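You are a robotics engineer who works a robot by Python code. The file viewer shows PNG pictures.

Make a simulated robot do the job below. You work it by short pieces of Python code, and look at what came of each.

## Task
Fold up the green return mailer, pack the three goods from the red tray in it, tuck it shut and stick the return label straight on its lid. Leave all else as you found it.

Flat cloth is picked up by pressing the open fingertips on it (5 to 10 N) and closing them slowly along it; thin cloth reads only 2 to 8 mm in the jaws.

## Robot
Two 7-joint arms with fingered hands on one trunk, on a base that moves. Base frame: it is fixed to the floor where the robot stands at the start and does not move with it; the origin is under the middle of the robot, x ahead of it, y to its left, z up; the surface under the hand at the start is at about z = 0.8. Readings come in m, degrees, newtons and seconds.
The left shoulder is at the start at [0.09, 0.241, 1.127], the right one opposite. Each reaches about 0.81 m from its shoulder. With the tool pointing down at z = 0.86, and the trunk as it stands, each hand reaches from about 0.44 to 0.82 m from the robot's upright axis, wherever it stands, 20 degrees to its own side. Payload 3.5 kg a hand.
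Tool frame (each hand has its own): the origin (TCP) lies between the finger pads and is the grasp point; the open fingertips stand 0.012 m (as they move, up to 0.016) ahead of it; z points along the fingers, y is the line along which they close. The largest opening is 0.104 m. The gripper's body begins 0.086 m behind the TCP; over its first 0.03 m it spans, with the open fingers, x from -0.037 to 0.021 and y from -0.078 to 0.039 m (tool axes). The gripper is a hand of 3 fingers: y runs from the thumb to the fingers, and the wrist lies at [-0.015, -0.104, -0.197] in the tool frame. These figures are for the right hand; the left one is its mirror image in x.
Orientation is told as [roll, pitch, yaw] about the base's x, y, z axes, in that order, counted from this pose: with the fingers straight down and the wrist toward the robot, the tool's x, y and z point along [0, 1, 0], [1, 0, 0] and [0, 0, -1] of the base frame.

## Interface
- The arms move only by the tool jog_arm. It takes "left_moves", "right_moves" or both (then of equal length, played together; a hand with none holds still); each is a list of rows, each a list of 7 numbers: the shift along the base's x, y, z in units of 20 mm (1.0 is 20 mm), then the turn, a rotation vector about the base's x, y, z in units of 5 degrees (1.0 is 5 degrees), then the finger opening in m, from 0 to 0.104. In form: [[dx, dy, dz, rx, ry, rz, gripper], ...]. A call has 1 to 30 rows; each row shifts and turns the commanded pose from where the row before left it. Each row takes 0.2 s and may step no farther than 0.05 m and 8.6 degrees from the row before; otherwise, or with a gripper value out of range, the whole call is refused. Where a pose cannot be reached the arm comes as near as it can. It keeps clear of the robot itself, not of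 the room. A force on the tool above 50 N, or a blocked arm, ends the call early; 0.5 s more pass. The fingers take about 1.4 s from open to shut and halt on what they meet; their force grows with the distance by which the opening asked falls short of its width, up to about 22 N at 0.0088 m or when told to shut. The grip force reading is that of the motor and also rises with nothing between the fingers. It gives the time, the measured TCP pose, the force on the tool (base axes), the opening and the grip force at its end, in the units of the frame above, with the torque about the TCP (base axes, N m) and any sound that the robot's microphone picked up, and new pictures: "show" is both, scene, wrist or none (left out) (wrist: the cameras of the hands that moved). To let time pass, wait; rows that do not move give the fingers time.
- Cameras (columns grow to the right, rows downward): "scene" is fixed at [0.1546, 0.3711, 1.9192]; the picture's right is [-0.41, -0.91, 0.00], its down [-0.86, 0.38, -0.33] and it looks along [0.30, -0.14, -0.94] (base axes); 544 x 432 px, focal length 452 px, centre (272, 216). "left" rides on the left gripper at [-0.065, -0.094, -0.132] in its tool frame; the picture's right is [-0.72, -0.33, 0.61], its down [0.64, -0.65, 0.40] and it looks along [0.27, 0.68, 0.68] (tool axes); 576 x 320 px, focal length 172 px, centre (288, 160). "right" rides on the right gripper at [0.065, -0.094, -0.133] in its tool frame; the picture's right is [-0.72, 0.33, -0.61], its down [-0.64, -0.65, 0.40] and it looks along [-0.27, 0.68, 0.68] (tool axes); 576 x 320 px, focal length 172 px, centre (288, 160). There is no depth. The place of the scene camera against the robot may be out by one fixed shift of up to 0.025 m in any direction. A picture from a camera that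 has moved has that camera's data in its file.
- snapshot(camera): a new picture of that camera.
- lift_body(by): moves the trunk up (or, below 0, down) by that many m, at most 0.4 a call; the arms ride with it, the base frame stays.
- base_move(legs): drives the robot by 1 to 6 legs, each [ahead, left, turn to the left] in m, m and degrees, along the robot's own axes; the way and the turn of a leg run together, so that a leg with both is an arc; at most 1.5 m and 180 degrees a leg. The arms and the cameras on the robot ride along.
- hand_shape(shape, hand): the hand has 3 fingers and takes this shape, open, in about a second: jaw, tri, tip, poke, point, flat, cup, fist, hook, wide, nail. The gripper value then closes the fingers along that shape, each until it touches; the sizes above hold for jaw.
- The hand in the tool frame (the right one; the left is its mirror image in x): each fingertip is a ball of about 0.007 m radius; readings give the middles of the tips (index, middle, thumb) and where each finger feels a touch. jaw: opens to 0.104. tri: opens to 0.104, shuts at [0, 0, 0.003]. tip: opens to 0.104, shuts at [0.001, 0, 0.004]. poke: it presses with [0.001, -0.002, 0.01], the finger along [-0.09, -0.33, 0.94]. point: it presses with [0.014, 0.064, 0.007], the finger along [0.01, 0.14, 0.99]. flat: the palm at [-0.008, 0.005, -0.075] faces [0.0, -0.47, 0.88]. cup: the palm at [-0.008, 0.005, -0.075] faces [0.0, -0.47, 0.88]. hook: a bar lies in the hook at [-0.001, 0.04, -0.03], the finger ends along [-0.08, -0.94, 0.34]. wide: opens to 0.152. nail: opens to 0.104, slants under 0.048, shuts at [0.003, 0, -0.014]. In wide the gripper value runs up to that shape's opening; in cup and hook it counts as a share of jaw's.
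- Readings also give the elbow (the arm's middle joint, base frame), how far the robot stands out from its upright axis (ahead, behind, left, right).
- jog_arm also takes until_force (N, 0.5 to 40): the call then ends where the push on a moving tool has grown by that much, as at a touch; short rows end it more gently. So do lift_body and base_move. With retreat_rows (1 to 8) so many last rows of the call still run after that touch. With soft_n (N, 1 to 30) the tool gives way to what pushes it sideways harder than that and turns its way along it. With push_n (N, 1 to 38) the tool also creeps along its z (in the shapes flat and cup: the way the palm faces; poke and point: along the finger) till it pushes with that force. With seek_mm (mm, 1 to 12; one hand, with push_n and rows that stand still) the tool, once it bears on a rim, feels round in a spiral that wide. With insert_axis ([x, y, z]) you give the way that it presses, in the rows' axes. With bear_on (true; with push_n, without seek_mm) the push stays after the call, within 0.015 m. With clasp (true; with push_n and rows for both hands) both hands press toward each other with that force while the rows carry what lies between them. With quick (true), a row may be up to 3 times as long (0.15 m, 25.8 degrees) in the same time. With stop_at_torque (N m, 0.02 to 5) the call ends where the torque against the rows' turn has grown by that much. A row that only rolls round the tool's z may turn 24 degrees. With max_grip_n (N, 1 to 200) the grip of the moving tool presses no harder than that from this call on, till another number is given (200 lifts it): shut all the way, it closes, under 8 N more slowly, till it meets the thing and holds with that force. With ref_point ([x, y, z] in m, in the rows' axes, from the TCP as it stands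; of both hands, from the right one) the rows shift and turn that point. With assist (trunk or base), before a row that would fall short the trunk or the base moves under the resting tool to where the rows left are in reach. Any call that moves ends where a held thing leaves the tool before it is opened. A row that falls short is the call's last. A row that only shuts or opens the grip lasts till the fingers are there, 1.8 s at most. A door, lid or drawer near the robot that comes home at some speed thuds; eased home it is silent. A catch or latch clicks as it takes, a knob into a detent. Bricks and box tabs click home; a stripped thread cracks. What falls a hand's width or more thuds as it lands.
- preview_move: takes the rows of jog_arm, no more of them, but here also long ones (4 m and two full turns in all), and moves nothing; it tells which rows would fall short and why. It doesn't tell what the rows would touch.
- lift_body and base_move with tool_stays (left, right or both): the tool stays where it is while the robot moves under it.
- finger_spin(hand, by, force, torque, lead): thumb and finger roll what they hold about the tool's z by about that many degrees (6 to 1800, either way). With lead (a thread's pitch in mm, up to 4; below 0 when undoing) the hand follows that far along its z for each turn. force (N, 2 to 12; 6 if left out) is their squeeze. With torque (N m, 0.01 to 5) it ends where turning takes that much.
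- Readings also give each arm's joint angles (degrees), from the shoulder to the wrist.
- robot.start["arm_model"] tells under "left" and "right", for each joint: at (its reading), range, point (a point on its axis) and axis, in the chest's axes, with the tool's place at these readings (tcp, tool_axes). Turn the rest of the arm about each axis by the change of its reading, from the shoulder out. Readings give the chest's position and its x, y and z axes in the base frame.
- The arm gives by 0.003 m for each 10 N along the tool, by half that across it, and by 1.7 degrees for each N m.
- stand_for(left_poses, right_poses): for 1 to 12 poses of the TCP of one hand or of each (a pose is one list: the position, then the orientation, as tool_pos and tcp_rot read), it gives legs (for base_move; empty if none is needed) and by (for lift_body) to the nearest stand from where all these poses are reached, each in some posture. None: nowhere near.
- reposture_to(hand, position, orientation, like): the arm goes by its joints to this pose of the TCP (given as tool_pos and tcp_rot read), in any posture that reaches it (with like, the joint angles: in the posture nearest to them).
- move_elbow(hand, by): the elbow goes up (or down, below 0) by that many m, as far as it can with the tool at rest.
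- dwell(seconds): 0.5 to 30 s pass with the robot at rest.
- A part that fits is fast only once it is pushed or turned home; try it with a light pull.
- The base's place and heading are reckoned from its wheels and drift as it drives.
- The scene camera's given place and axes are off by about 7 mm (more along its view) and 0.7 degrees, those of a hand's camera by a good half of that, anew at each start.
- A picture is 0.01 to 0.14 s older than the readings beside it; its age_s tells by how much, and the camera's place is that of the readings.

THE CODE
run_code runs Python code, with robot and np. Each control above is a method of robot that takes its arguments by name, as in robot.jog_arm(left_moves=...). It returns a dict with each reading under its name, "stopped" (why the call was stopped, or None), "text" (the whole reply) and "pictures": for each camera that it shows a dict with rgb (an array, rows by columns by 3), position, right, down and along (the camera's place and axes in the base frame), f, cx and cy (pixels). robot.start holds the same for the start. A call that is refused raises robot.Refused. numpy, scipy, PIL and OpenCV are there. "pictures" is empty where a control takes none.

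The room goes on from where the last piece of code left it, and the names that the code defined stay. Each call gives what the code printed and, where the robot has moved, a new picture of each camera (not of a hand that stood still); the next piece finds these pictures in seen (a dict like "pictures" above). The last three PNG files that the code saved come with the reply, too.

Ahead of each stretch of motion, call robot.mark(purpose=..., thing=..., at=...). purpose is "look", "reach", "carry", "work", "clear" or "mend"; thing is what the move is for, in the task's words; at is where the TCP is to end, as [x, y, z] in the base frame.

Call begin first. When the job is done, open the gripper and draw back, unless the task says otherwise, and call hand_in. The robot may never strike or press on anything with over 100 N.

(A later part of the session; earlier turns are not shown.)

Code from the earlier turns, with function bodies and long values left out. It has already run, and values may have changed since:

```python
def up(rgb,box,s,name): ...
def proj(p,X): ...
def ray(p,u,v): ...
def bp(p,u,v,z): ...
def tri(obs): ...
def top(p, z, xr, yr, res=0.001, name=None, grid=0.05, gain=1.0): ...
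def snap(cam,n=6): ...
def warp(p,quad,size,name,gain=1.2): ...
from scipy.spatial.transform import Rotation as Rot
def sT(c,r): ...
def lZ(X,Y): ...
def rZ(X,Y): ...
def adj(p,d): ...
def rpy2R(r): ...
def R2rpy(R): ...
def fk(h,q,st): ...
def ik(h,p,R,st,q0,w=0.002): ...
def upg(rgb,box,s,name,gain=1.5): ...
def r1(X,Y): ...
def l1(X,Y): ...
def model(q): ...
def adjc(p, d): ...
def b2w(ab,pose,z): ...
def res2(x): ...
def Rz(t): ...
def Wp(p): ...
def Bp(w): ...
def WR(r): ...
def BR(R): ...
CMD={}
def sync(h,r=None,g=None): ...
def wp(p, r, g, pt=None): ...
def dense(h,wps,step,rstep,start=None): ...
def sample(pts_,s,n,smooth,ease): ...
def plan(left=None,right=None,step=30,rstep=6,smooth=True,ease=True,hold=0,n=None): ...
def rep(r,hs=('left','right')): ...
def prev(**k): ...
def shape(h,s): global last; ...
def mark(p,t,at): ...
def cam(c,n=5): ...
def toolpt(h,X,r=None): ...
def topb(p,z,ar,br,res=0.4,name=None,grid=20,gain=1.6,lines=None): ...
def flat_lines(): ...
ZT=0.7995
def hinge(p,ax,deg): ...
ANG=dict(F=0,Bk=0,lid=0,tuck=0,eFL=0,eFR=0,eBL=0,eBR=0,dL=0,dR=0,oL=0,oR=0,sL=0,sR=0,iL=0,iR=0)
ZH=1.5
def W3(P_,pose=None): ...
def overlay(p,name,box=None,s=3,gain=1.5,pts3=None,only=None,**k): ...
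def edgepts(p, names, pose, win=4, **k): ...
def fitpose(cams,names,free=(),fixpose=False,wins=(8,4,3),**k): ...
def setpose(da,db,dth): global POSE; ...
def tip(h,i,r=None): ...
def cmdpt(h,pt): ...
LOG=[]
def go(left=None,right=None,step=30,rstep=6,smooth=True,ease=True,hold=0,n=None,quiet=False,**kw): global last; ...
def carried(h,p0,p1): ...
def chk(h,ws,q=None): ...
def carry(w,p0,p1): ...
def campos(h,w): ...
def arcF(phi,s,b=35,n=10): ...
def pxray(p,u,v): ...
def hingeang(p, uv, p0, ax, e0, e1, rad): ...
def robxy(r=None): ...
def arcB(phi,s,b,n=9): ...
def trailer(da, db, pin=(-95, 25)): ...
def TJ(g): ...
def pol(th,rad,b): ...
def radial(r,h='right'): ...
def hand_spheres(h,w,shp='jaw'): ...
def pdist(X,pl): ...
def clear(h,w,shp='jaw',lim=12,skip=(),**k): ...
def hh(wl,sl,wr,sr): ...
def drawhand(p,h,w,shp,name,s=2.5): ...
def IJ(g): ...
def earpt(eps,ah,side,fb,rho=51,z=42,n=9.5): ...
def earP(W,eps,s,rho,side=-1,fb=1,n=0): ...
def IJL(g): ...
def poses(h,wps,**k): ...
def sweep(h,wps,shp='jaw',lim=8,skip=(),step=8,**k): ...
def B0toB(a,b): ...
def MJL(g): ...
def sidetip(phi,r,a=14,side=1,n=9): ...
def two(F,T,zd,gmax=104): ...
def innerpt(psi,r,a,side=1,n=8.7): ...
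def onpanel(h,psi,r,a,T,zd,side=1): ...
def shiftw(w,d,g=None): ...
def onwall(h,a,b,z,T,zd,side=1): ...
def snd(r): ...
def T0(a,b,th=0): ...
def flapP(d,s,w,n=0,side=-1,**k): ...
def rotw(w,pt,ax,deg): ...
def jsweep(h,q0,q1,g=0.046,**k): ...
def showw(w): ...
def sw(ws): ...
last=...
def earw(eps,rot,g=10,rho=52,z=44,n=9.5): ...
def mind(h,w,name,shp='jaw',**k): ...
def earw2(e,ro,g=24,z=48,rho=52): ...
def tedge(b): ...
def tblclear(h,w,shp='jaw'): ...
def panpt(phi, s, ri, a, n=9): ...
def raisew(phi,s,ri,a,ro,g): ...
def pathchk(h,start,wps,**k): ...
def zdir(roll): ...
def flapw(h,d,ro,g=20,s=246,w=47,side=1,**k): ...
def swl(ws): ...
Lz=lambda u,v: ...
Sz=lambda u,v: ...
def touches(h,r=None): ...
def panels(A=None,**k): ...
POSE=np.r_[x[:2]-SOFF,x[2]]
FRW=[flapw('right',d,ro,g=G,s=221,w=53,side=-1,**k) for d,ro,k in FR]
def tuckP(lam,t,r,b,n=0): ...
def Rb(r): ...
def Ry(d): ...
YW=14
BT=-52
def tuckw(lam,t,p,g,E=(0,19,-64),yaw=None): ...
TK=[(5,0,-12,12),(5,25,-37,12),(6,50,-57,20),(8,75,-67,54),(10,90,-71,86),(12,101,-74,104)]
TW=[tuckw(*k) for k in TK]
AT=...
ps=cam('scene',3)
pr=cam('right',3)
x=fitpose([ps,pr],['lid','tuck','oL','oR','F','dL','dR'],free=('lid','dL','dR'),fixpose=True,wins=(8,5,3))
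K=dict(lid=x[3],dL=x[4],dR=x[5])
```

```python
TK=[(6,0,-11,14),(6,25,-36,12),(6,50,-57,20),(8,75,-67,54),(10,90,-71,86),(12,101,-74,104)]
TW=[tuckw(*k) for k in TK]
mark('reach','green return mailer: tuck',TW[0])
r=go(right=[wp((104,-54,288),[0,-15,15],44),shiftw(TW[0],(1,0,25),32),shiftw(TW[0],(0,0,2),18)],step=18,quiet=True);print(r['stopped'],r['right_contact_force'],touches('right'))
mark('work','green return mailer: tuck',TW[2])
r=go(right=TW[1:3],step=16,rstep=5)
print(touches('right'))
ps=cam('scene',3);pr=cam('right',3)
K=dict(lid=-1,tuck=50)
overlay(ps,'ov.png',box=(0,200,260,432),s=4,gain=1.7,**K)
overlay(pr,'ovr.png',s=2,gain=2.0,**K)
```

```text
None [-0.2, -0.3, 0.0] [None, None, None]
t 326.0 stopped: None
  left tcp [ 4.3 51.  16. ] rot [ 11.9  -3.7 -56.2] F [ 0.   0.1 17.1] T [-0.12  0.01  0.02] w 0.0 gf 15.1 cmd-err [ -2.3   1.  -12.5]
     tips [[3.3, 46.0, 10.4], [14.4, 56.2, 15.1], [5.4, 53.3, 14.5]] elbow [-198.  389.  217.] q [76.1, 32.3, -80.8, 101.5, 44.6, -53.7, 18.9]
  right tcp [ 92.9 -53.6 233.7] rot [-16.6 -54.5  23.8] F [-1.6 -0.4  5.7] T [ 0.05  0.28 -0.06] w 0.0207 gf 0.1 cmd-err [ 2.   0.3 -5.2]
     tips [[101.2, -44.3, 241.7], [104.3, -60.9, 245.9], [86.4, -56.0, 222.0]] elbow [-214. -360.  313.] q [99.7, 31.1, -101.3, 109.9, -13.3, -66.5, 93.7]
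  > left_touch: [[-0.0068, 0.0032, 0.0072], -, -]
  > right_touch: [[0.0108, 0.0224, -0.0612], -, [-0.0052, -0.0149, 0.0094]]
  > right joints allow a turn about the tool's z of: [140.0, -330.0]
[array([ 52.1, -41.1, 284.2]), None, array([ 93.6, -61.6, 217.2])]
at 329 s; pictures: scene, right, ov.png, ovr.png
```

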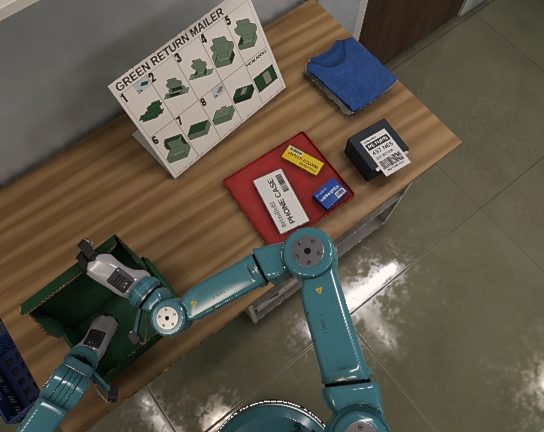

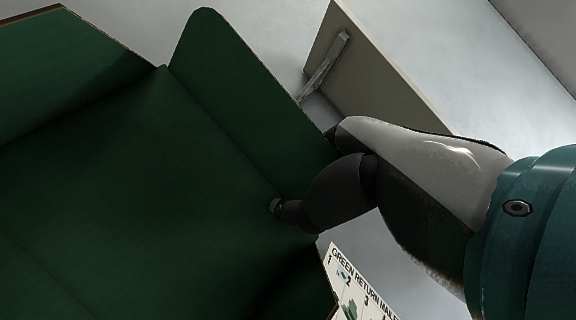

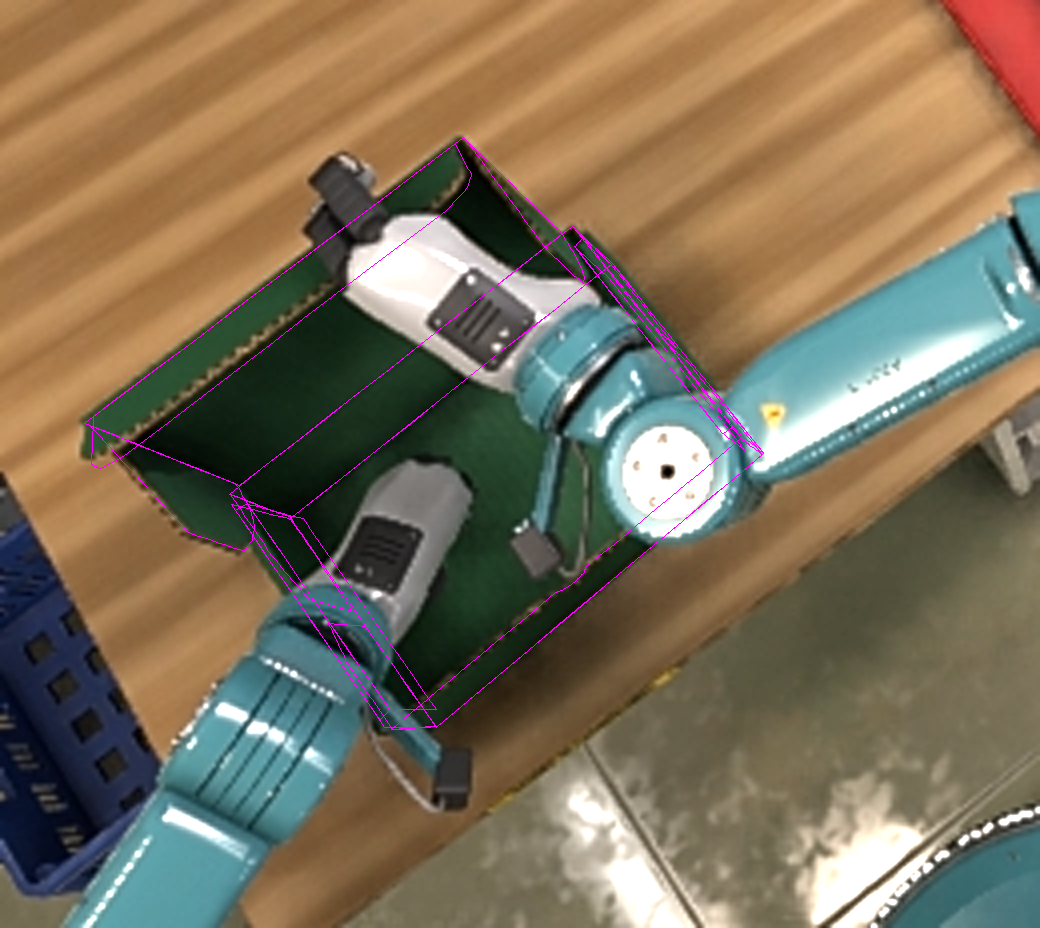

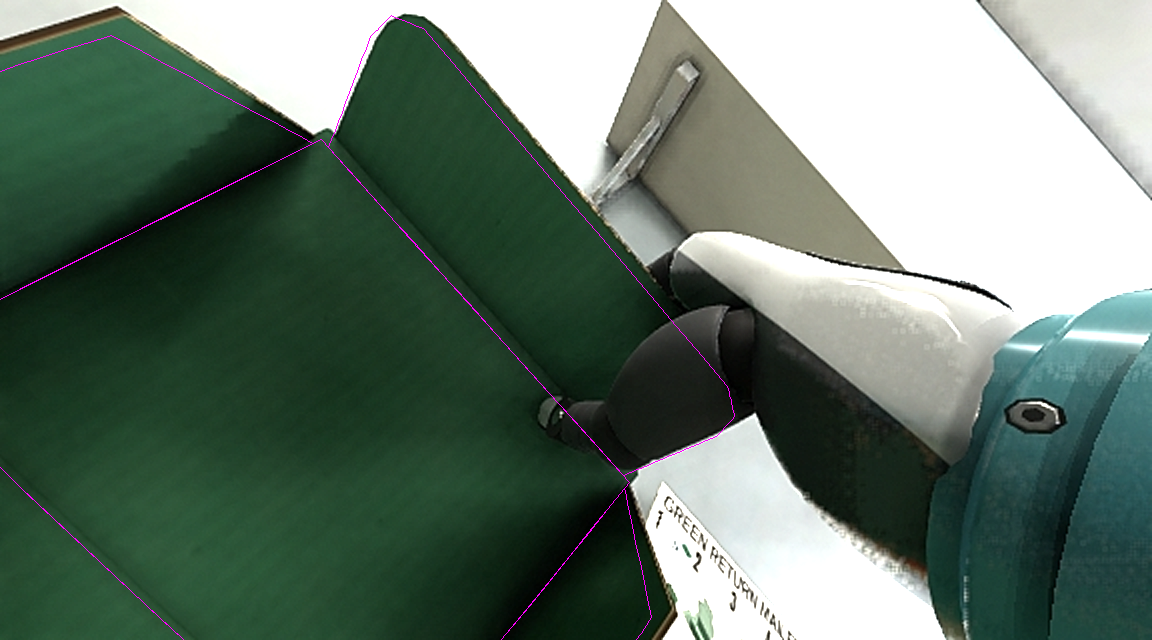

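```python
mark('work','green return mailer: tuck',TW[-1])
TW2=[shiftw(w,(2,0,-4)) for w in TW[3:]]
r=go(right=TW2,step=10,rstep=4,hold=3)
print(touches('right'))
ps=cam('scene',3);pr=cam('right',3)
K=dict(lid=-7,tuck=100)
overlay(ps,'ov.png',box=(0,200,260,432),s=4,gain=1.7,**K)
overlay(pr,'ovr.png',s=2,gain=2.4,**K)
```

```text
t 331.5 stopped: None
  left tcp [ 4.4 51.1 16. ] rot [ 11.9  -3.7 -56.2] F [ 0.7 -0.1 16.8] T [-0.16  0.04  0.02] w 0.0 gf 15.7 cmd-err [ -2.4   0.9 -12.5]
     tips [[3.3, 46.1, 10.4], [14.4, 56.3, 15.1], [5.4, 53.4, 14.5]] elbow [-198.  389.  217.] q [76.2, 32.3, -80.7, 101.7, 44.7, -53.9, 19.0]
  right tcp [ 99.7 -52.3 190. ] rot [-36.6 -69.4  42. ] F [-0.6  0.2  2.1] T [ 0.01  0.09 -0.03] w 0.0954 gf 0.0 cmd-err [ 2.6 -1.  -3.1]
     tips [[116.5, -32.2, 243.4], [120.0, -48.7, 247.5], [84.2, -67.1, 133.9]] elbow [-212. -339.  254.] q [87.9, 27.2, -106.7, 98.9, -45.9, -72.2, 107.1]
  > left_mean force: [0.08, 0.19, 17.26]
  > left_touch: [[-0.0065, 0.0038, 0.0075], -, -]
  > right_mean force: [-2.06, -0.17, 3.48]
  > right_touch: [[0.0109, 0.031, -0.0588], -, -]
  > right joints allow a turn about the tool's z of: [160.0, -110.0]
[array([ 50.1, -37.9, 233.3]), None, None]
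at 334 s; pictures: scene, right, ov.png, ovr.png
```

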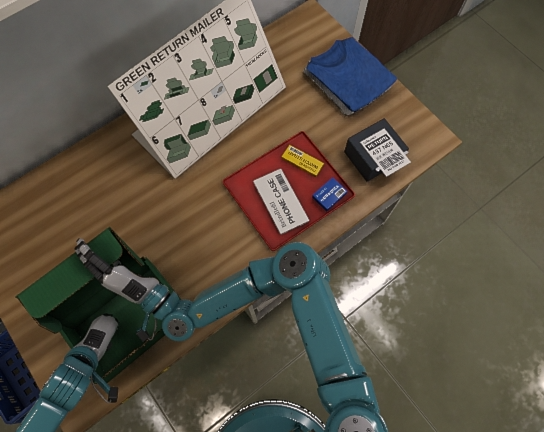

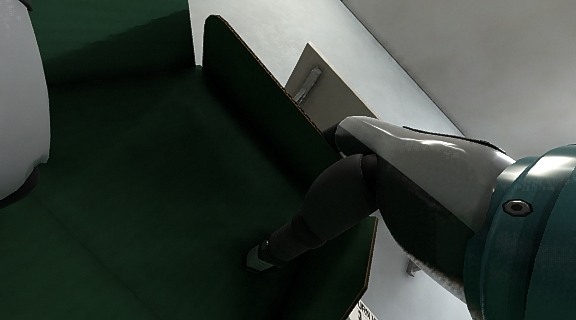

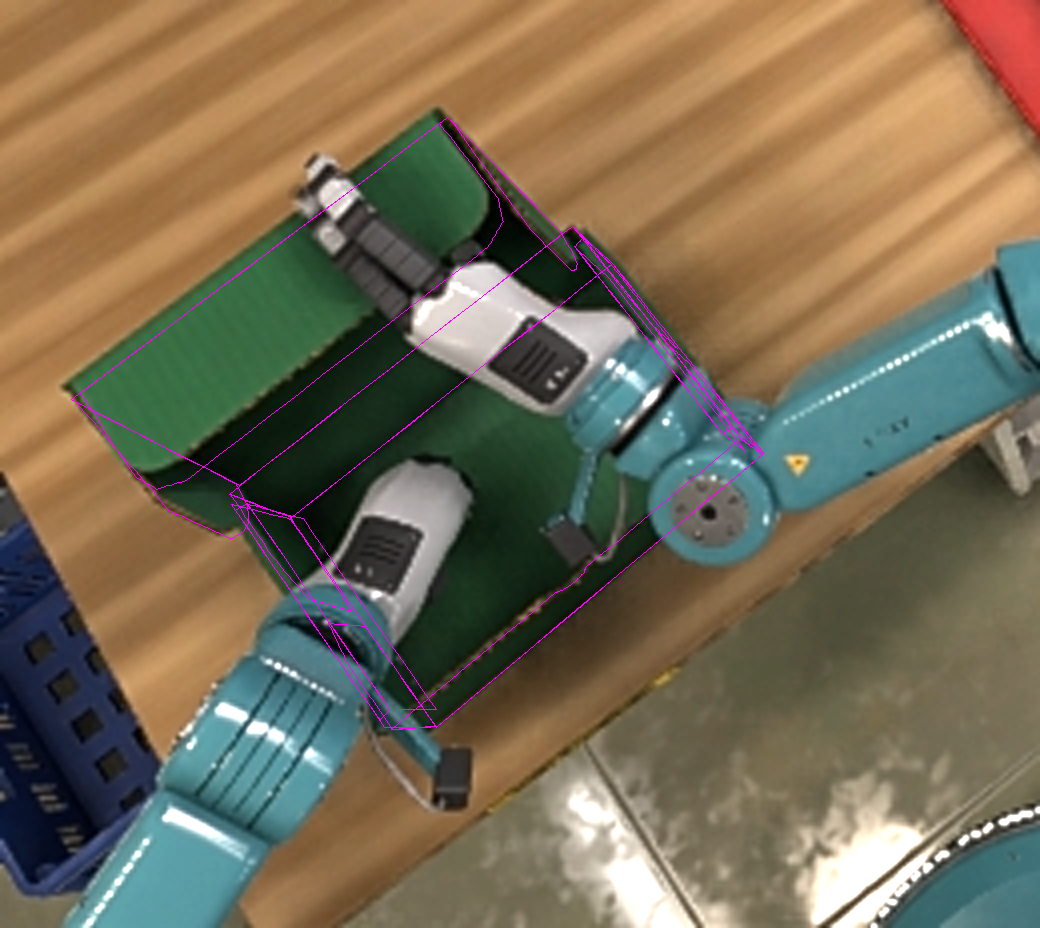

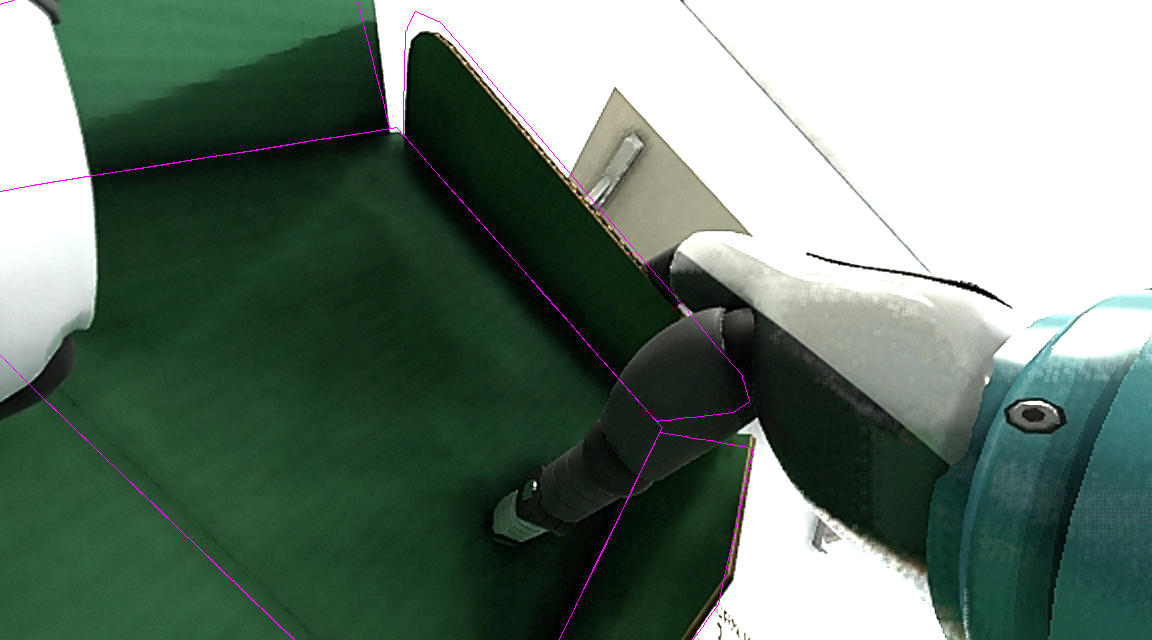

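```python
ps=cam('scene',8)
upg(ps['rgb'],(215,120,365,255),7,'z1.png',1.3)
_=top(ps,ZT+0.02,(0.42,0.76),(-0.04,0.32),res=0.00035,name='z2.png',grid=0.02,gain=1.3)
print([i for i,r in enumerate(LOG) if r.get('pictures')])
```

```text
[3]
at 339 s; pictures: z1.png, z2.png
```

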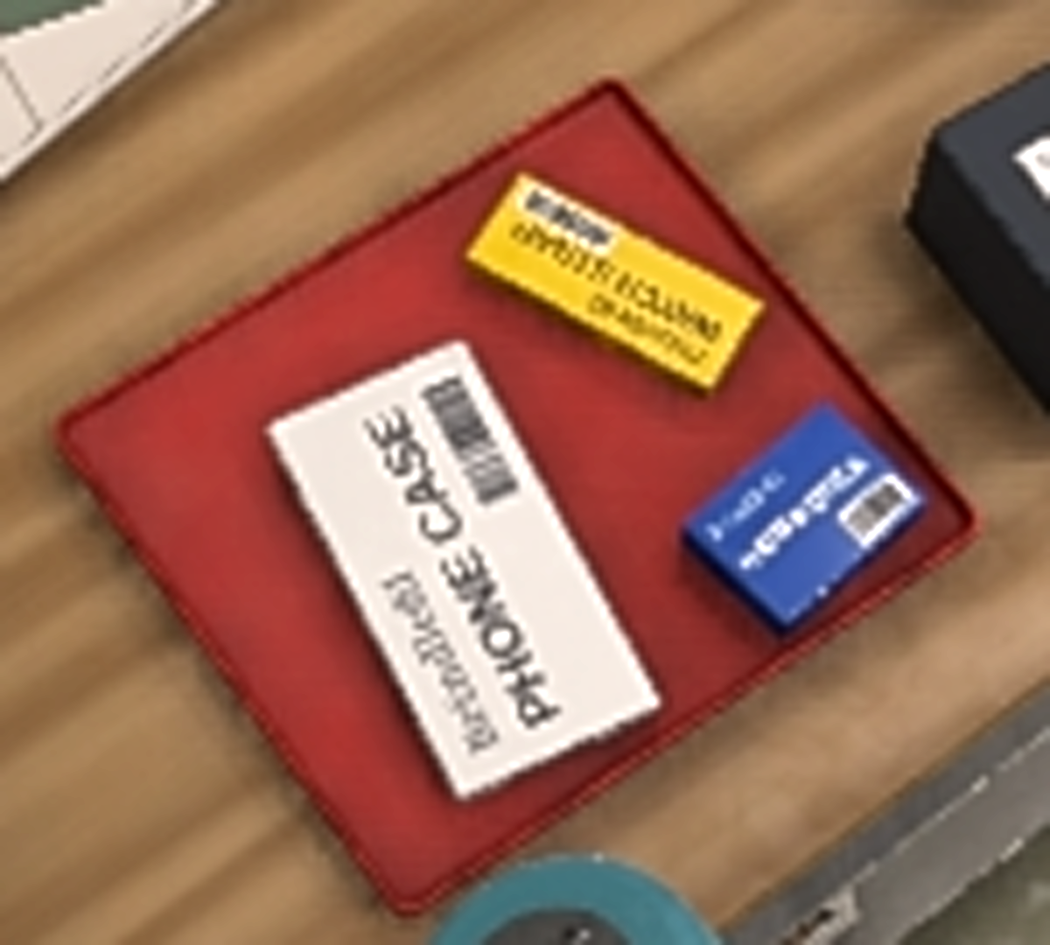

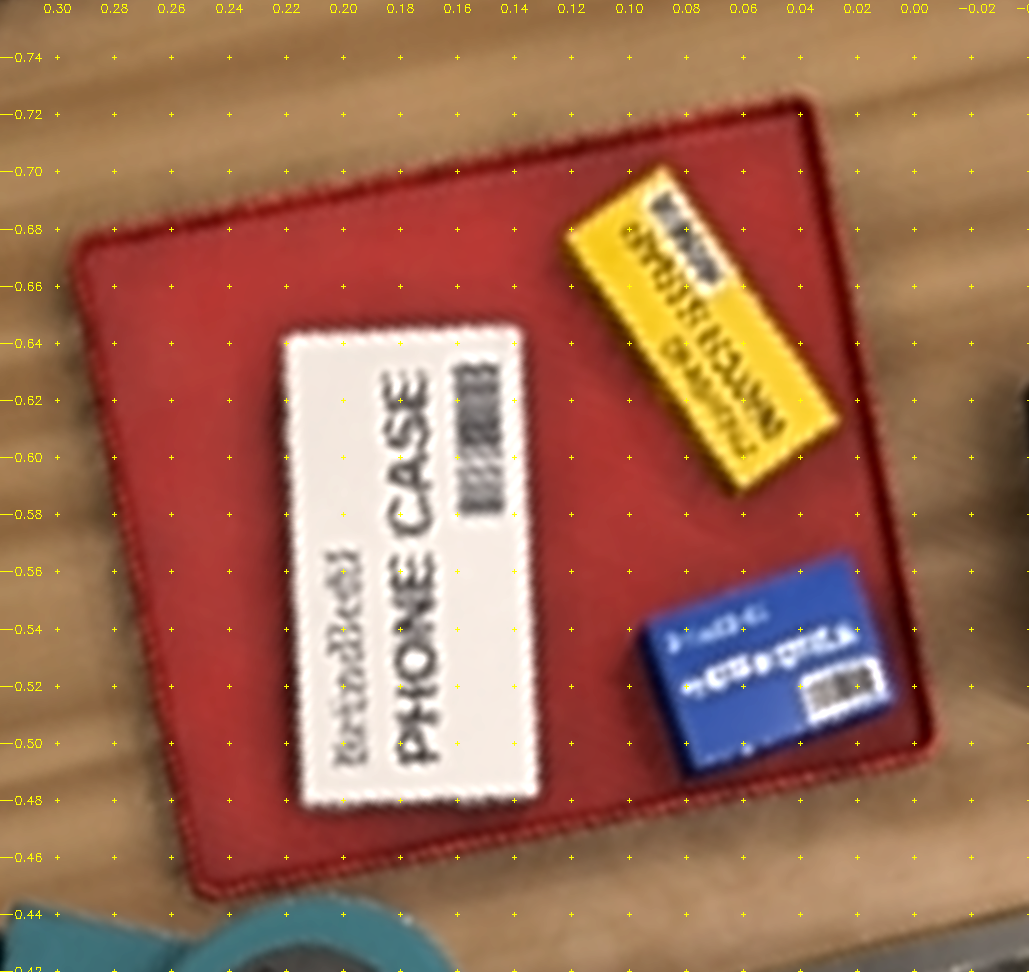

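```python
def wpw(p,r,g,pt=None):
    R=rpy2R(r);w=np.array(p,float)
    if pt is not None: w=w-R@np.array(pt)/1000
    return [w,R,g/1000]
print(last['chest position'],np.round(Bp(fk('right',np.array(last['right_joint angles']),last)[2][1])),np.round(Bp(fk('left',np.array(last['left_joint angles']),last)[2][1])))
q0=np.array([70,40,-70,70,80,-60,-20.])
for ro in (0,-10,-15,-20):
    chk('right',[wpw((0.562,0.176,ZT+0.014),[ro,0,92.3],104)],q0)
for ro in (0,10,20):
    chk('right',[wpw((0.645,0.074,ZT+0.014),[ro,-5,-55.7],66)],np.array([70,30,-70,60,-40,-60,60.]))
    chk('right',[wpw((0.645,0.074,ZT+0.014),[-ro-20,0,124.3],66)],q0)
chk('right',[wpw((0.529,0.05,ZT+0.025),[0,0,17.3],80)],q0)
for ro,yw in ((0,-60),(0,-70),(0,-80)):
    w=wp((94,106,42),[ro,-35,yw],20,IJL(20));print(yw,clear('left',w,tuck=52,lid=-3));chk('left',[w],np.array([80,40,-66,55,135,-60,-80.]))
```

```text
[-0.0463, 0.5111, 1.1311] [-481. -214.  328.] [-453.  266.  328.]
right [  -6. -473.   14.] [ 0.  0. 75.] q [  84.   38.  -50.   11.   94.  -90. -110.] err 8.2 elbow [-248. -398.  269.] wrist [ -32. -567.  215.]
right [  -6. -473.   14.] [-10.  -0.  75.] q [  73.   49.  -50.   36.  103.  -83. -105.] err 0.0 elbow [-297. -439.  244.] wrist [ -52. -569.  211.]
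right [  -6. -473.   14.] [-15.   0.  75.] q [  67.   54.  -48.   47.  106.  -77. -103.] err 0.0 elbow [-325. -456.  236.] wrist [ -68. -565.  208.]
right [  -6. -473.   14.] [-20.   0.  75.] q [  62.   58.  -45.   55.  108.  -71. -104.] err 0.0 elbow [-347. -468.  232.] wrist [ -84. -560.  204.]
right [  43. -595.   14.] [  0.  -5. -73.] q [ 67.  38. -31.  43.   9. -72.  65.] err 0.0 elbow [-274. -400.  210.] wrist [  -7. -484.  201.]
right [  43. -595.   14.] [-20.   0. 107.] q [  82.   44.  -46.   11.   90.  -77. -154.] err 62.7 elbow [-268. -421.  271.] wrist [ -71. -613.  220.]
right [  43. -595.   14.] [ 10.  -5. -73.] q [ 58.  44. -27.  56.  15. -68.  71.] err 0.0 elbow [-310. -424.  192.] wrist [ -39. -494.  196.]
right [  43. -595.   14.] [-30.   0. 107.] q [  80.   46.  -49.   11.  102.  -76. -160.] err 57.1 elbow [-277. -428.  265.] wrist [ -88. -626.  207.]
right [  43. -595.   14.] [ 20.  -5. -73.] q [ 51.  50. -28.  63.  21. -60.  80.] err 0.0 elbow [-343. -444.  188.] wrist [ -70. -505.  184.]
right [  43. -595.   14.] [-40.   0. 107.] q [  76.   47.  -33.   11.   96.  -76. -167.] err 53.2 elbow [-286. -434.  257.] wrist [-105. -637.  191.]
right [ -75. -584.   25.] [0. 0. 0.] q [ 60.  81. -62.  73. 100. -40. -19.] err 0.0 elbow [-436. -511.  291.] wrist [-179. -599.  222.]
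-60 {'Bk': (-2, 20), 'lid': (-4, 18), 'eBL': (3, 20), 'dL': (-4, 18), 'oL': (3, 17), 'sL': (6, 17), 'iL': (8, 17)}
left [ 91. 123.  35.] [  0. -35. -60.] q [ 63.  40. -63.  74. 128. -29. -72.] err 0.0 elbow [-241.  428.  184.] wrist [  5. 303. 136.]
-70 {'Bk': (-2, 20), 'lid': (-4, 18), 'eBL': (3, 20), 'dL': (-4, 18), 'oL': (5, 17), 'sL': (8, 17), 'iL': (10, 18)}
left [ 94. 123.  35.] [ -0. -35. -70.] q [ 68.  35. -64.  60. 137. -45. -85.] err 0.0 elbow [-219.  403.  192.] wrist [ 40. 315. 136.]
-80 {'Bk': (-1, 20), 'lid': (-3, 18), 'eBL': (3, 20), 'dL': (-3, 18), 'oL': (6, 17), 'sL': (10, 17), 'iL': (11, 18)}
left [ 97. 123.  35.] [  0. -35. -80.] q [ 74.  26. -66.  38. 142. -64. -96.] err 0.0 elbow [-191.  358.  208.] wrist [ 77. 321. 136.]
at 339 s; pictures: none, as the robot has not moved
```

```python
ANG.update(tuck=55,lid=-2,dL=92,dR=92)
c=CMD['right']
PC=np.array([0.562,0.176]);PCyaw=92.3
Gp=wpw((PC[0],PC[1],ZT+0.016),[-15,0,PCyaw],104)
WA=[shiftw(c,(-18,0,34)),shiftw(rotw(c,Bp(c[0]),(0,1,0),8),(-84,-10,62))]
WB=[wp((-45,-185,225),[-20,-45,38],104),wp((-22,-370,150),[-15,-16,64],104),shiftw(Gp,(-6,0,70))]
sw(WA+WB)
print([hh(CMD['left'],'jaw',w,'jaw') for w in WA+WB])
pathchk('right',WA[1],WB)
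LB=wp((99,140,48),[0,-35,-70],20,IJL(20))
LO=[wp((-2,56,60),[10,-5,-56],4),wp((-8,78,112),[7,-12,-58],10),wp((-8,150,122),[3,-22,-62],16),wp((50,178,80),[0,-31,-67],20),LB]
pathchk('left',shiftw(CMD['left'],(0,0,15)),LO)
chk('right',WA+WB+[Gp]);chk('left',LO)
m,_=plan(right=WA+WB,step=36);print(len(m['right_moves']),robot.preview_move(**m)['text'])
m,_=plan(left=LO);print(len(m['left_moves']),robot.preview_move(**m)['text'])
```

```text
[ 84. -53. 221.] [-37. -69.  42.] 104 thumb [ 72. -67. 164.] index [103. -33. 274.]
[ 18. -63. 249.] [-25. -63.  31.] 104 thumb [ -2. -77. 195.] index [ 44. -43. 299.]
[ -45. -185.  225.] [-20. -45.  38.] 104 thumb [ -76. -210.  181.] index [ -12. -153.  263.]
[ -22. -370.  150.] [-15. -16.  64.] 104 thumb [ -46. -421.  131.] index [  -1. -315.  162.]
[ -12. -473.   86.] [-15.   0.  75.] 104 thumb [ -26. -531.   83.] index [  -1. -414.   81.]
[63, 109, 231, 326, 416]
table ((74, 23), [-12.0, -473.0, 86.0])
{}
table ((11, 43), [2.0, 52.0, 23.0])
{'base': (8, 43, [2.0, 52.0, 23.0]), 'dL': (10, 27, [-11.0, 127.0, 121.0])}
right [ 84. -53. 221.] [-37. -69.  42.] q [  91.   29. -105.  106.  -42.  -74.  102.] err 0.0 elbow [-219. -353.  270.] wrist [-130. -103.  182.]
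right [ 18. -63. 249.] [-25. -63.  31.] q [  96.   36. -104.  127.  -27.  -81.   91.] err 0.0 elbow [-233. -384.  298.] wrist [-200. -113.  240.]
right [ -45. -185.  225.] [-20. -45.  38.] q [ 107.   75. -107.  141.   -8.  -41.   82.] err 0.0 elbow [-392. -503.  330.] wrist [-242. -271.  286.]
right [ -22. -370.  150.] [-15. -16.  64.] q [ 97.  77. -89.  89. 133. -50. -76.] err 0.0 elbow [-401. -506.  322.] wrist [-122. -492.  308.]
right [ -12. -473.   86.] [-15.   0.  75.] q [  96.   64.  -91.   56.  130.  -71. -101.] err 0.0 elbow [-339. -481.  312.] wrist [ -74. -565.  280.]
right [  -6. -473.   16.] [-15.   0.  75.] q [  86.   59.  -90.   47.  134.  -67. -109.] err 0.0 elbow [-320. -466.  281.] wrist [ -68. -565.  210.]
left [-2. 56. 60.] [ 10.  -5. -56.] q [ 80.  35. -78. 106.  50. -56.  19.] err 0.0 elbow [-198.  402.  236.] wrist [-86. 146. 247.]
left [ -8.  78. 112.] [  7. -12. -58.] q [ 81.  44. -73. 112.  60. -51.  14.] err 0.0 elbow [-218.  442.  253.] wrist [-92. 195. 284.]
left [ -8. 150. 122.] [  3. -22. -62.] q [ 71.  59. -64. 111.  88. -36. -17.] err 0.0 elbow [-280.  502.  251.] wrist [-84. 303. 266.]
left [ 50. 178.  80.] [  0. -31. -67.] q [ 62.  50. -54.  83. 122. -43. -64.] err 0.0 elbow [-267.  472.  206.] wrist [-11. 360. 195.]
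left [ 99. 157.  41.] [ -0. -35. -70.] q [ 63.  34. -50.  56. 127. -54. -83.] err 0.0 elbow [-226.  404.  181.] wrist [ 45. 349. 142.]
18 every row is in reach
right fingertips at the last pose, as now bent (base frame): [[0.549, 0.222, 0.88], [0.565, 0.233, 0.886], [0.557, 0.118, 0.884]]
11 every row is in reach
left fingertips at the last pose, as now bent (base frame): [[0.474, 0.803, 0.84], [0.485, 0.815, 0.84], [0.476, 0.812, 0.839]]
at 341 s; pictures: scene, right
```

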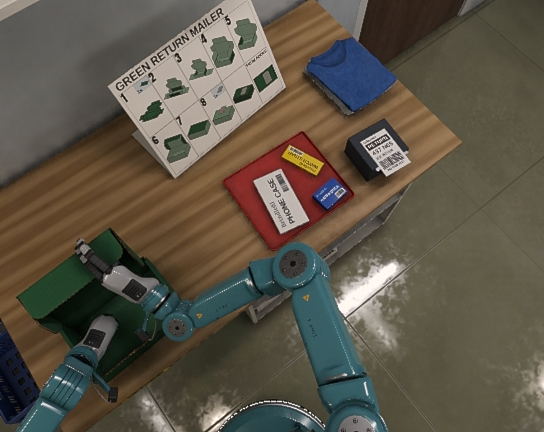

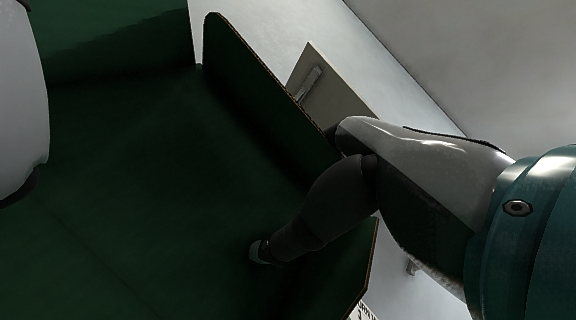

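```python
mark('clear','green return mailer: tuck',WA[-1])
r=go(right=WA,step=28,quiet=True);print(r['stopped'],r['right_contact_force'])
mark('reach','phone case',Gp)
r=go(left=[shiftw(CMD['left'],(0,0,20))]+LO,right=WB,step=34)
ps=cam('scene',3);pr=cam('right',3)
x=fitpose([ps],['lid','tuck','oL','oR','F','dL','dR'],free=('lid','tuck'),wins=(10,6,3))
K=dict(lid=x[3],tuck=x[4])
overlay(ps,'ov.png',box=(0,200,260,432),s=4,gain=1.7,**K)
upg(pr['rgb'],(0,0,576,320),2,'z1.png',1.3)
```

```text
None [0.1, -0.4, 0.7]
t 348.3 stopped: None
  left tcp [ 99.3 157.2  42.6] rot [ -0.1 -34.8 -69.8] F [0.1 0.5 0.2] T [ 0.02 -0.01  0.05] w 0.0197 gf 0.1 cmd-err [-0.2  0.2 -1.8]
     tips [[99.1, 140.5, 49.0], [115.3, 145.9, 48.9], [94.9, 168.7, 31.0]] elbow [-224.  408.  184.] q [64.0, 35.3, -52.0, 58.2, 128.3, -53.1, -81.7]
  right tcp [ -12.2 -473.6   84.7] rot [-15.    0.1  74.9] F [ 0.3  0.1 -0.3] T [ 0.02 -0.01  0.  ] w 0.1022 gf 0.1 cmd-err [0.4 0.3 1.3]
     tips [[-2.2, -417.3, 79.8], [14.6, -418.6, 84.2], [-27.1, -532.1, 82.6]] elbow [-337. -477.  337.] q [109.9, 63.3, -115.9, 57.1, 143.4, -65.9, -105.2]
  > left joints allow a turn about the tool's z of: [30.0, -30.0]
  > right joints allow a turn about the tool's z of: [50.0, -50.0]
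n [116] rms 1.29 shift [-5.6  4.2] turn -0.62 {'lid': np.float64(-3.0), 'tuck': np.float64(66.8)}
at 348 s; pictures: scene, right, left, ov.png, z1.png
```

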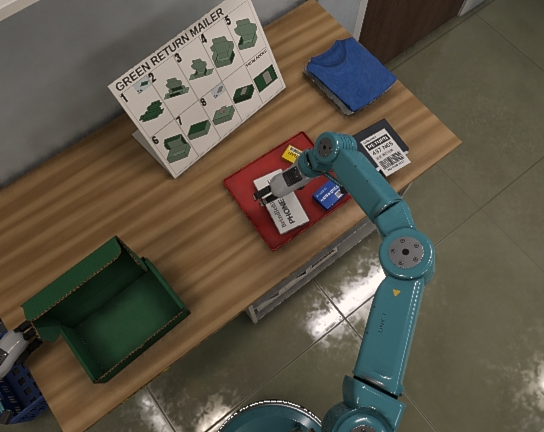

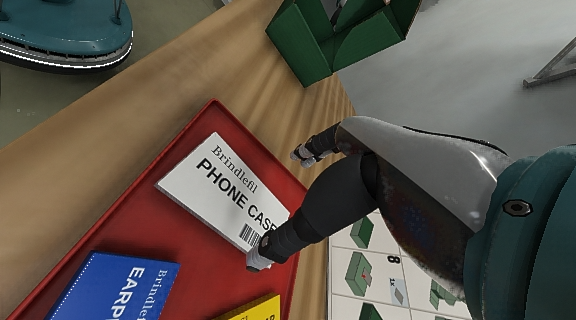

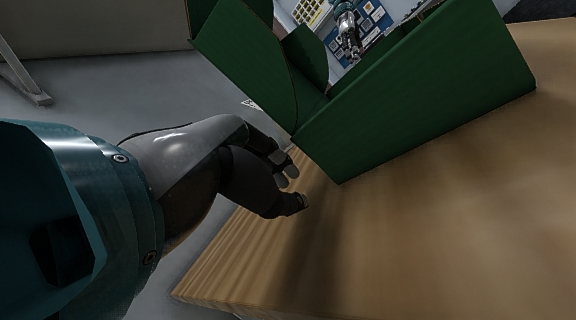

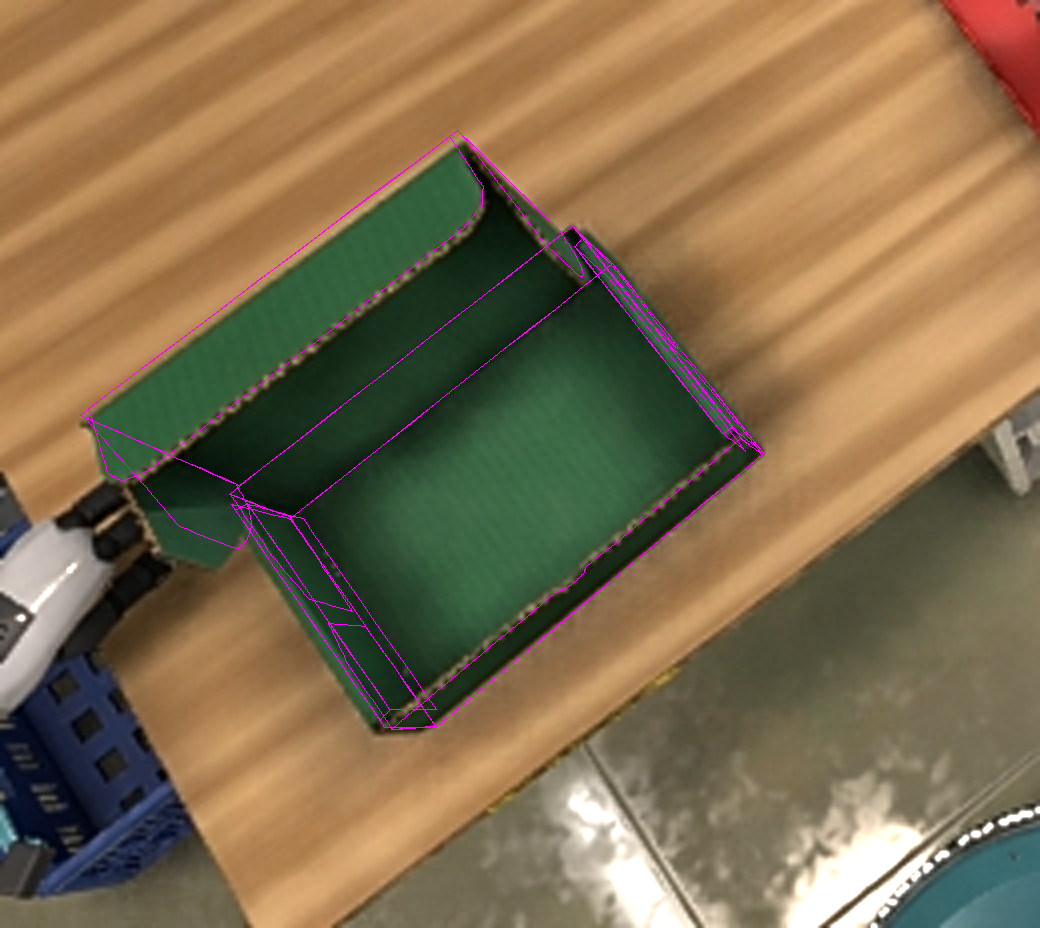

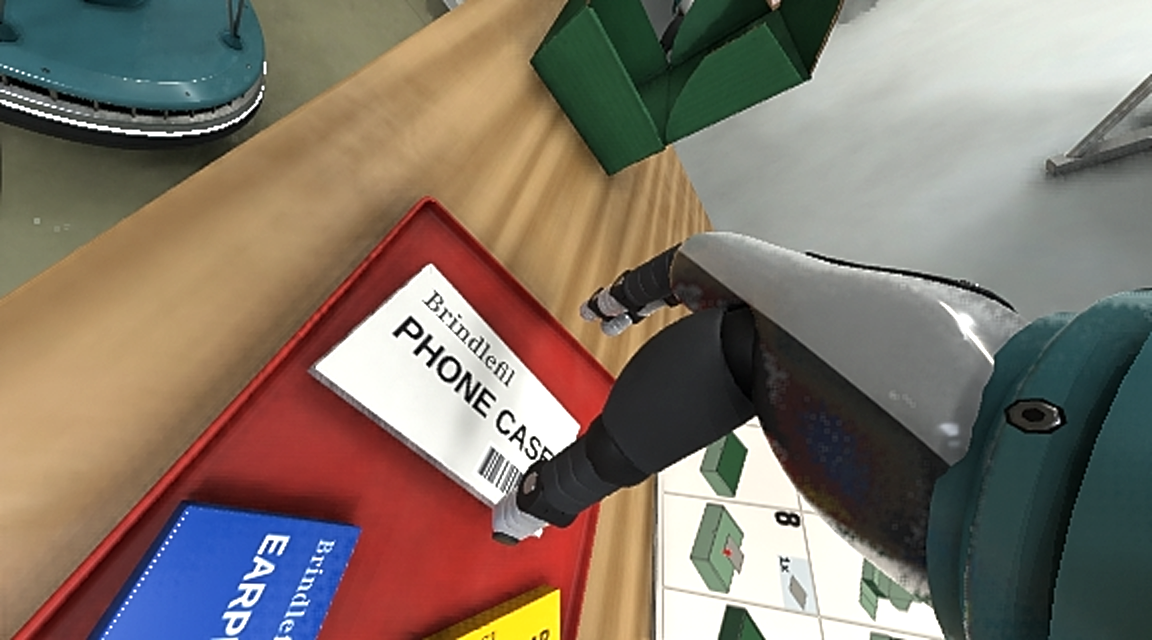

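```python
pl=cam('left',3)
x=fitpose([ps,pl,pr],['lid','tuck','dL','dR'],free=('lid','tuck','dL','dR'),fixpose=True,wins=(10,6,3),lid=0,tuck=62,dL=85)
K=dict(lid=x[3],tuck=x[4],dL=x[5],dR=x[6])
overlay(ps,'ov.png',box=(0,220,200,400),s=5,gain=1.7,**K)
overlay(pl,'ovl.png',box=(170,0,550,200),s=3,gain=2.2,**K)
S7=lambda u,v:(ps,215+u/7,120+v/7)
R2_=lambda u,v:(pr,u/2,v/2)
for nm,o in [('case near-left',[S7(457,800),R2_(431,264)]),('case near-right',[S7(662,706),R2_(314,367)]),('ear near-left',[S7(786,622),R2_(186,503)]),('ear far-left',[S7(686,527),R2_(359,527)]),('strap far-left',[S7(467,257),R2_(558,589)]),('tray near-left',[S7(405,915),R2_(429,197)])]:
    X,e=tri(o);print(nm,np.round(X,4),round((X[2]-ZT)*1000,1),e)
upg(pr['rgb'],(20,90,320,320),4,'z1.png',1.3)
```

```text
n [79, 3, 2] rms 0.72 shift [-0.  0.] turn -0.00 {'lid': np.float64(-0.7), 'tuck': np.float64(54.7), 'dL': np.float64(80.4), 'dR': np.float64(130.3)}
case near-left [0.4789 0.2148 0.8172] 17.7 [array([0. , 0.1]), array([0.1, 0.1])]
case near-right [0.4807 0.1327 0.8222] 22.7 [array([-0.1, -0.1]), array([-0.6, -0.2])]
ear near-left [0.4861 0.0811 0.8389] 39.4 [array([0.1, 0.1]), array([ 1. , -0.1])]
ear far-left [0.5361 0.097  0.8323] 32.8 [array([0. , 0.3]), array([0.7, 0.8])]
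strap far-left [0.6763 0.1235 0.819 ] 19.5 [array([-0.3,  0.5]), array([0.4, 1.6])]
tray near-left [0.448 0.249 0.814] 14.5 [array([0., 0.]), array([0., 0.])]
at 348 s; pictures: ov.png, ovl.png, z1.png
```

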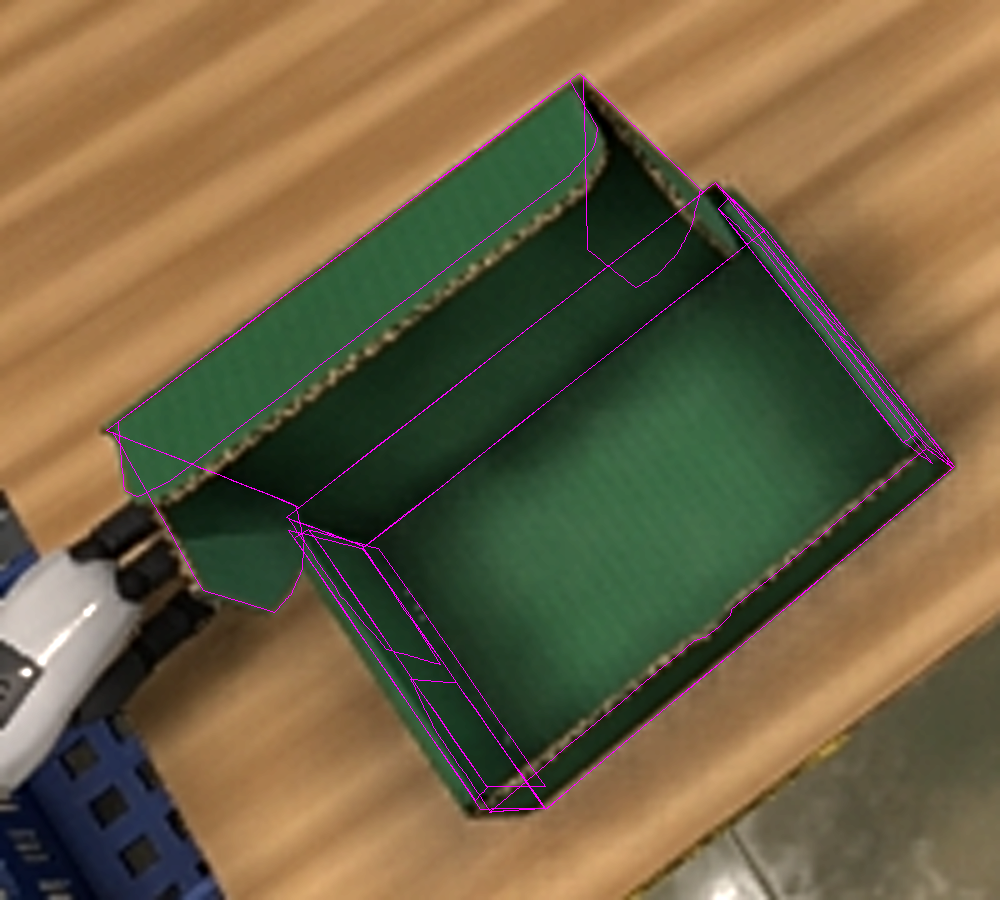

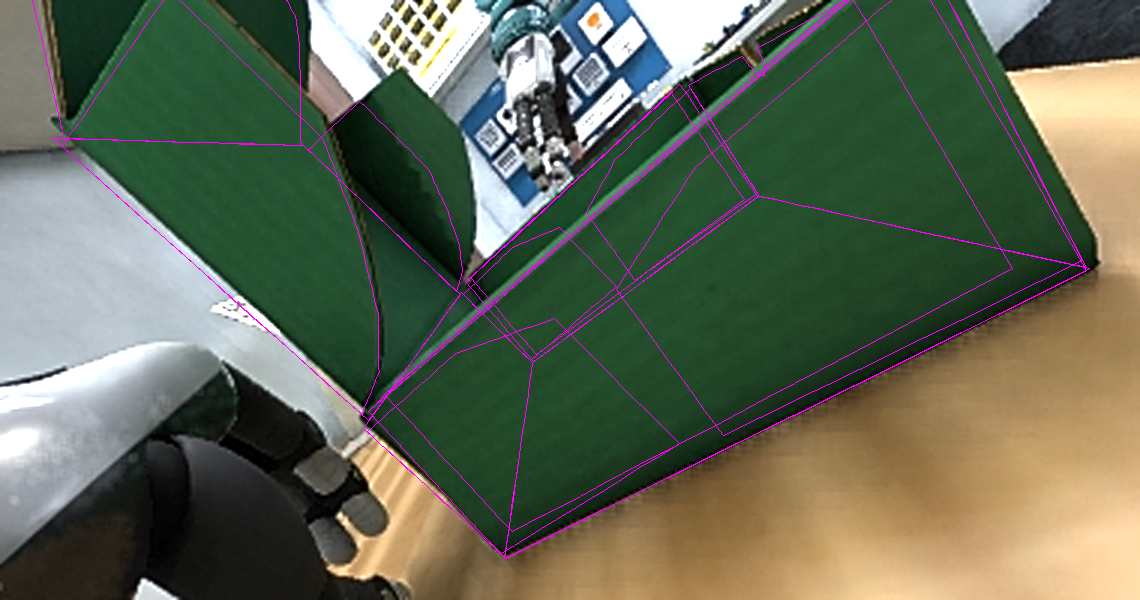

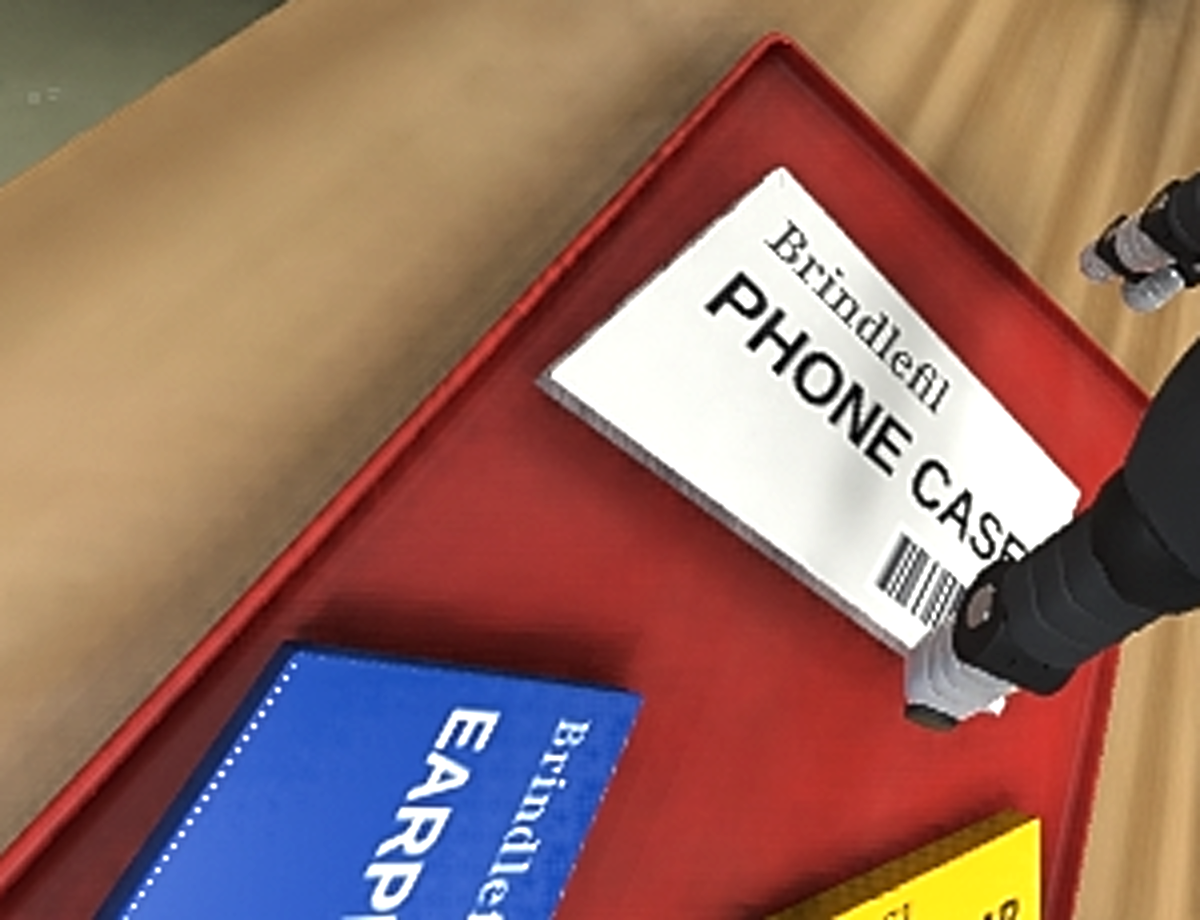

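```python
ANG.update(lid=-0.5,tuck=61,dL=80,dR=91)
Gp=wpw((PC[0],PC[1]+0.001,ZT+0.0178),[-15,0,PCyaw],104)
yb=PCyaw-np.degrees(POSE[2])
CW=[shiftw(Gp,(0,0,35),70),wp((-25,-400,100),[-15,0,yb-13],70),wp((-48,-230,124),[-15,0,26],70),wp((-48,-90,124),[-15,0,4],70),wp((-36,-5,118),[-15,0,0],70),wp((0,0,85),[-15,0,0],70),wp((4,0,24),[-15,0,0],70)]
c=[Gp[0],Gp[1],0.084]
pathchk('right',c,[[w[0],w[1],0.084] for w in CW])
print(clear('right',wp((4,0,18),[-15,0,0],100)),hh(CMD['left'],'jaw',CW[-1],'jaw'))
mark('reach','phone case',Gp)
r=go(right=[shiftw(Gp,(-1,0,28)),Gp],step=18,quiet=None)
pr=cam('right',3);upg(pr['rgb'],(100,40,400,320),3,'z1.png',1.3)
```

```text
table ((10, 23), [-5.0, -472.0, 22.0])
{'base': (9, 23, [4.0, -0.0, 24.0])}
{'base': (3, 23), 'F': (11, 36), 'Bk': (8, 23), 'table': (6, 23)} 112
t 349.5 stopped: None
  right tcp [  -6.5 -473.1   17.1] rot [-14.9   0.   74.8] F [ 0.1  0.3 -1. ] T [-0.02 -0.02 -0.02] w 0.1022 gf 0.1 cmd-err [1.  0.8 0.7]
     tips [[3.5, -416.9, 12.3], [20.4, -418.3, 16.7], [-21.6, -531.6, 14.9]] elbow [-320. -468.  300.] q [95.0, 59.2, -107.5, 49.5, 145.0, -63.0, -111.9]
  > right joints allow a turn about the tool's z of: [50.0, -30.0]
at 349 s; pictures: scene, right, z1.png
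```

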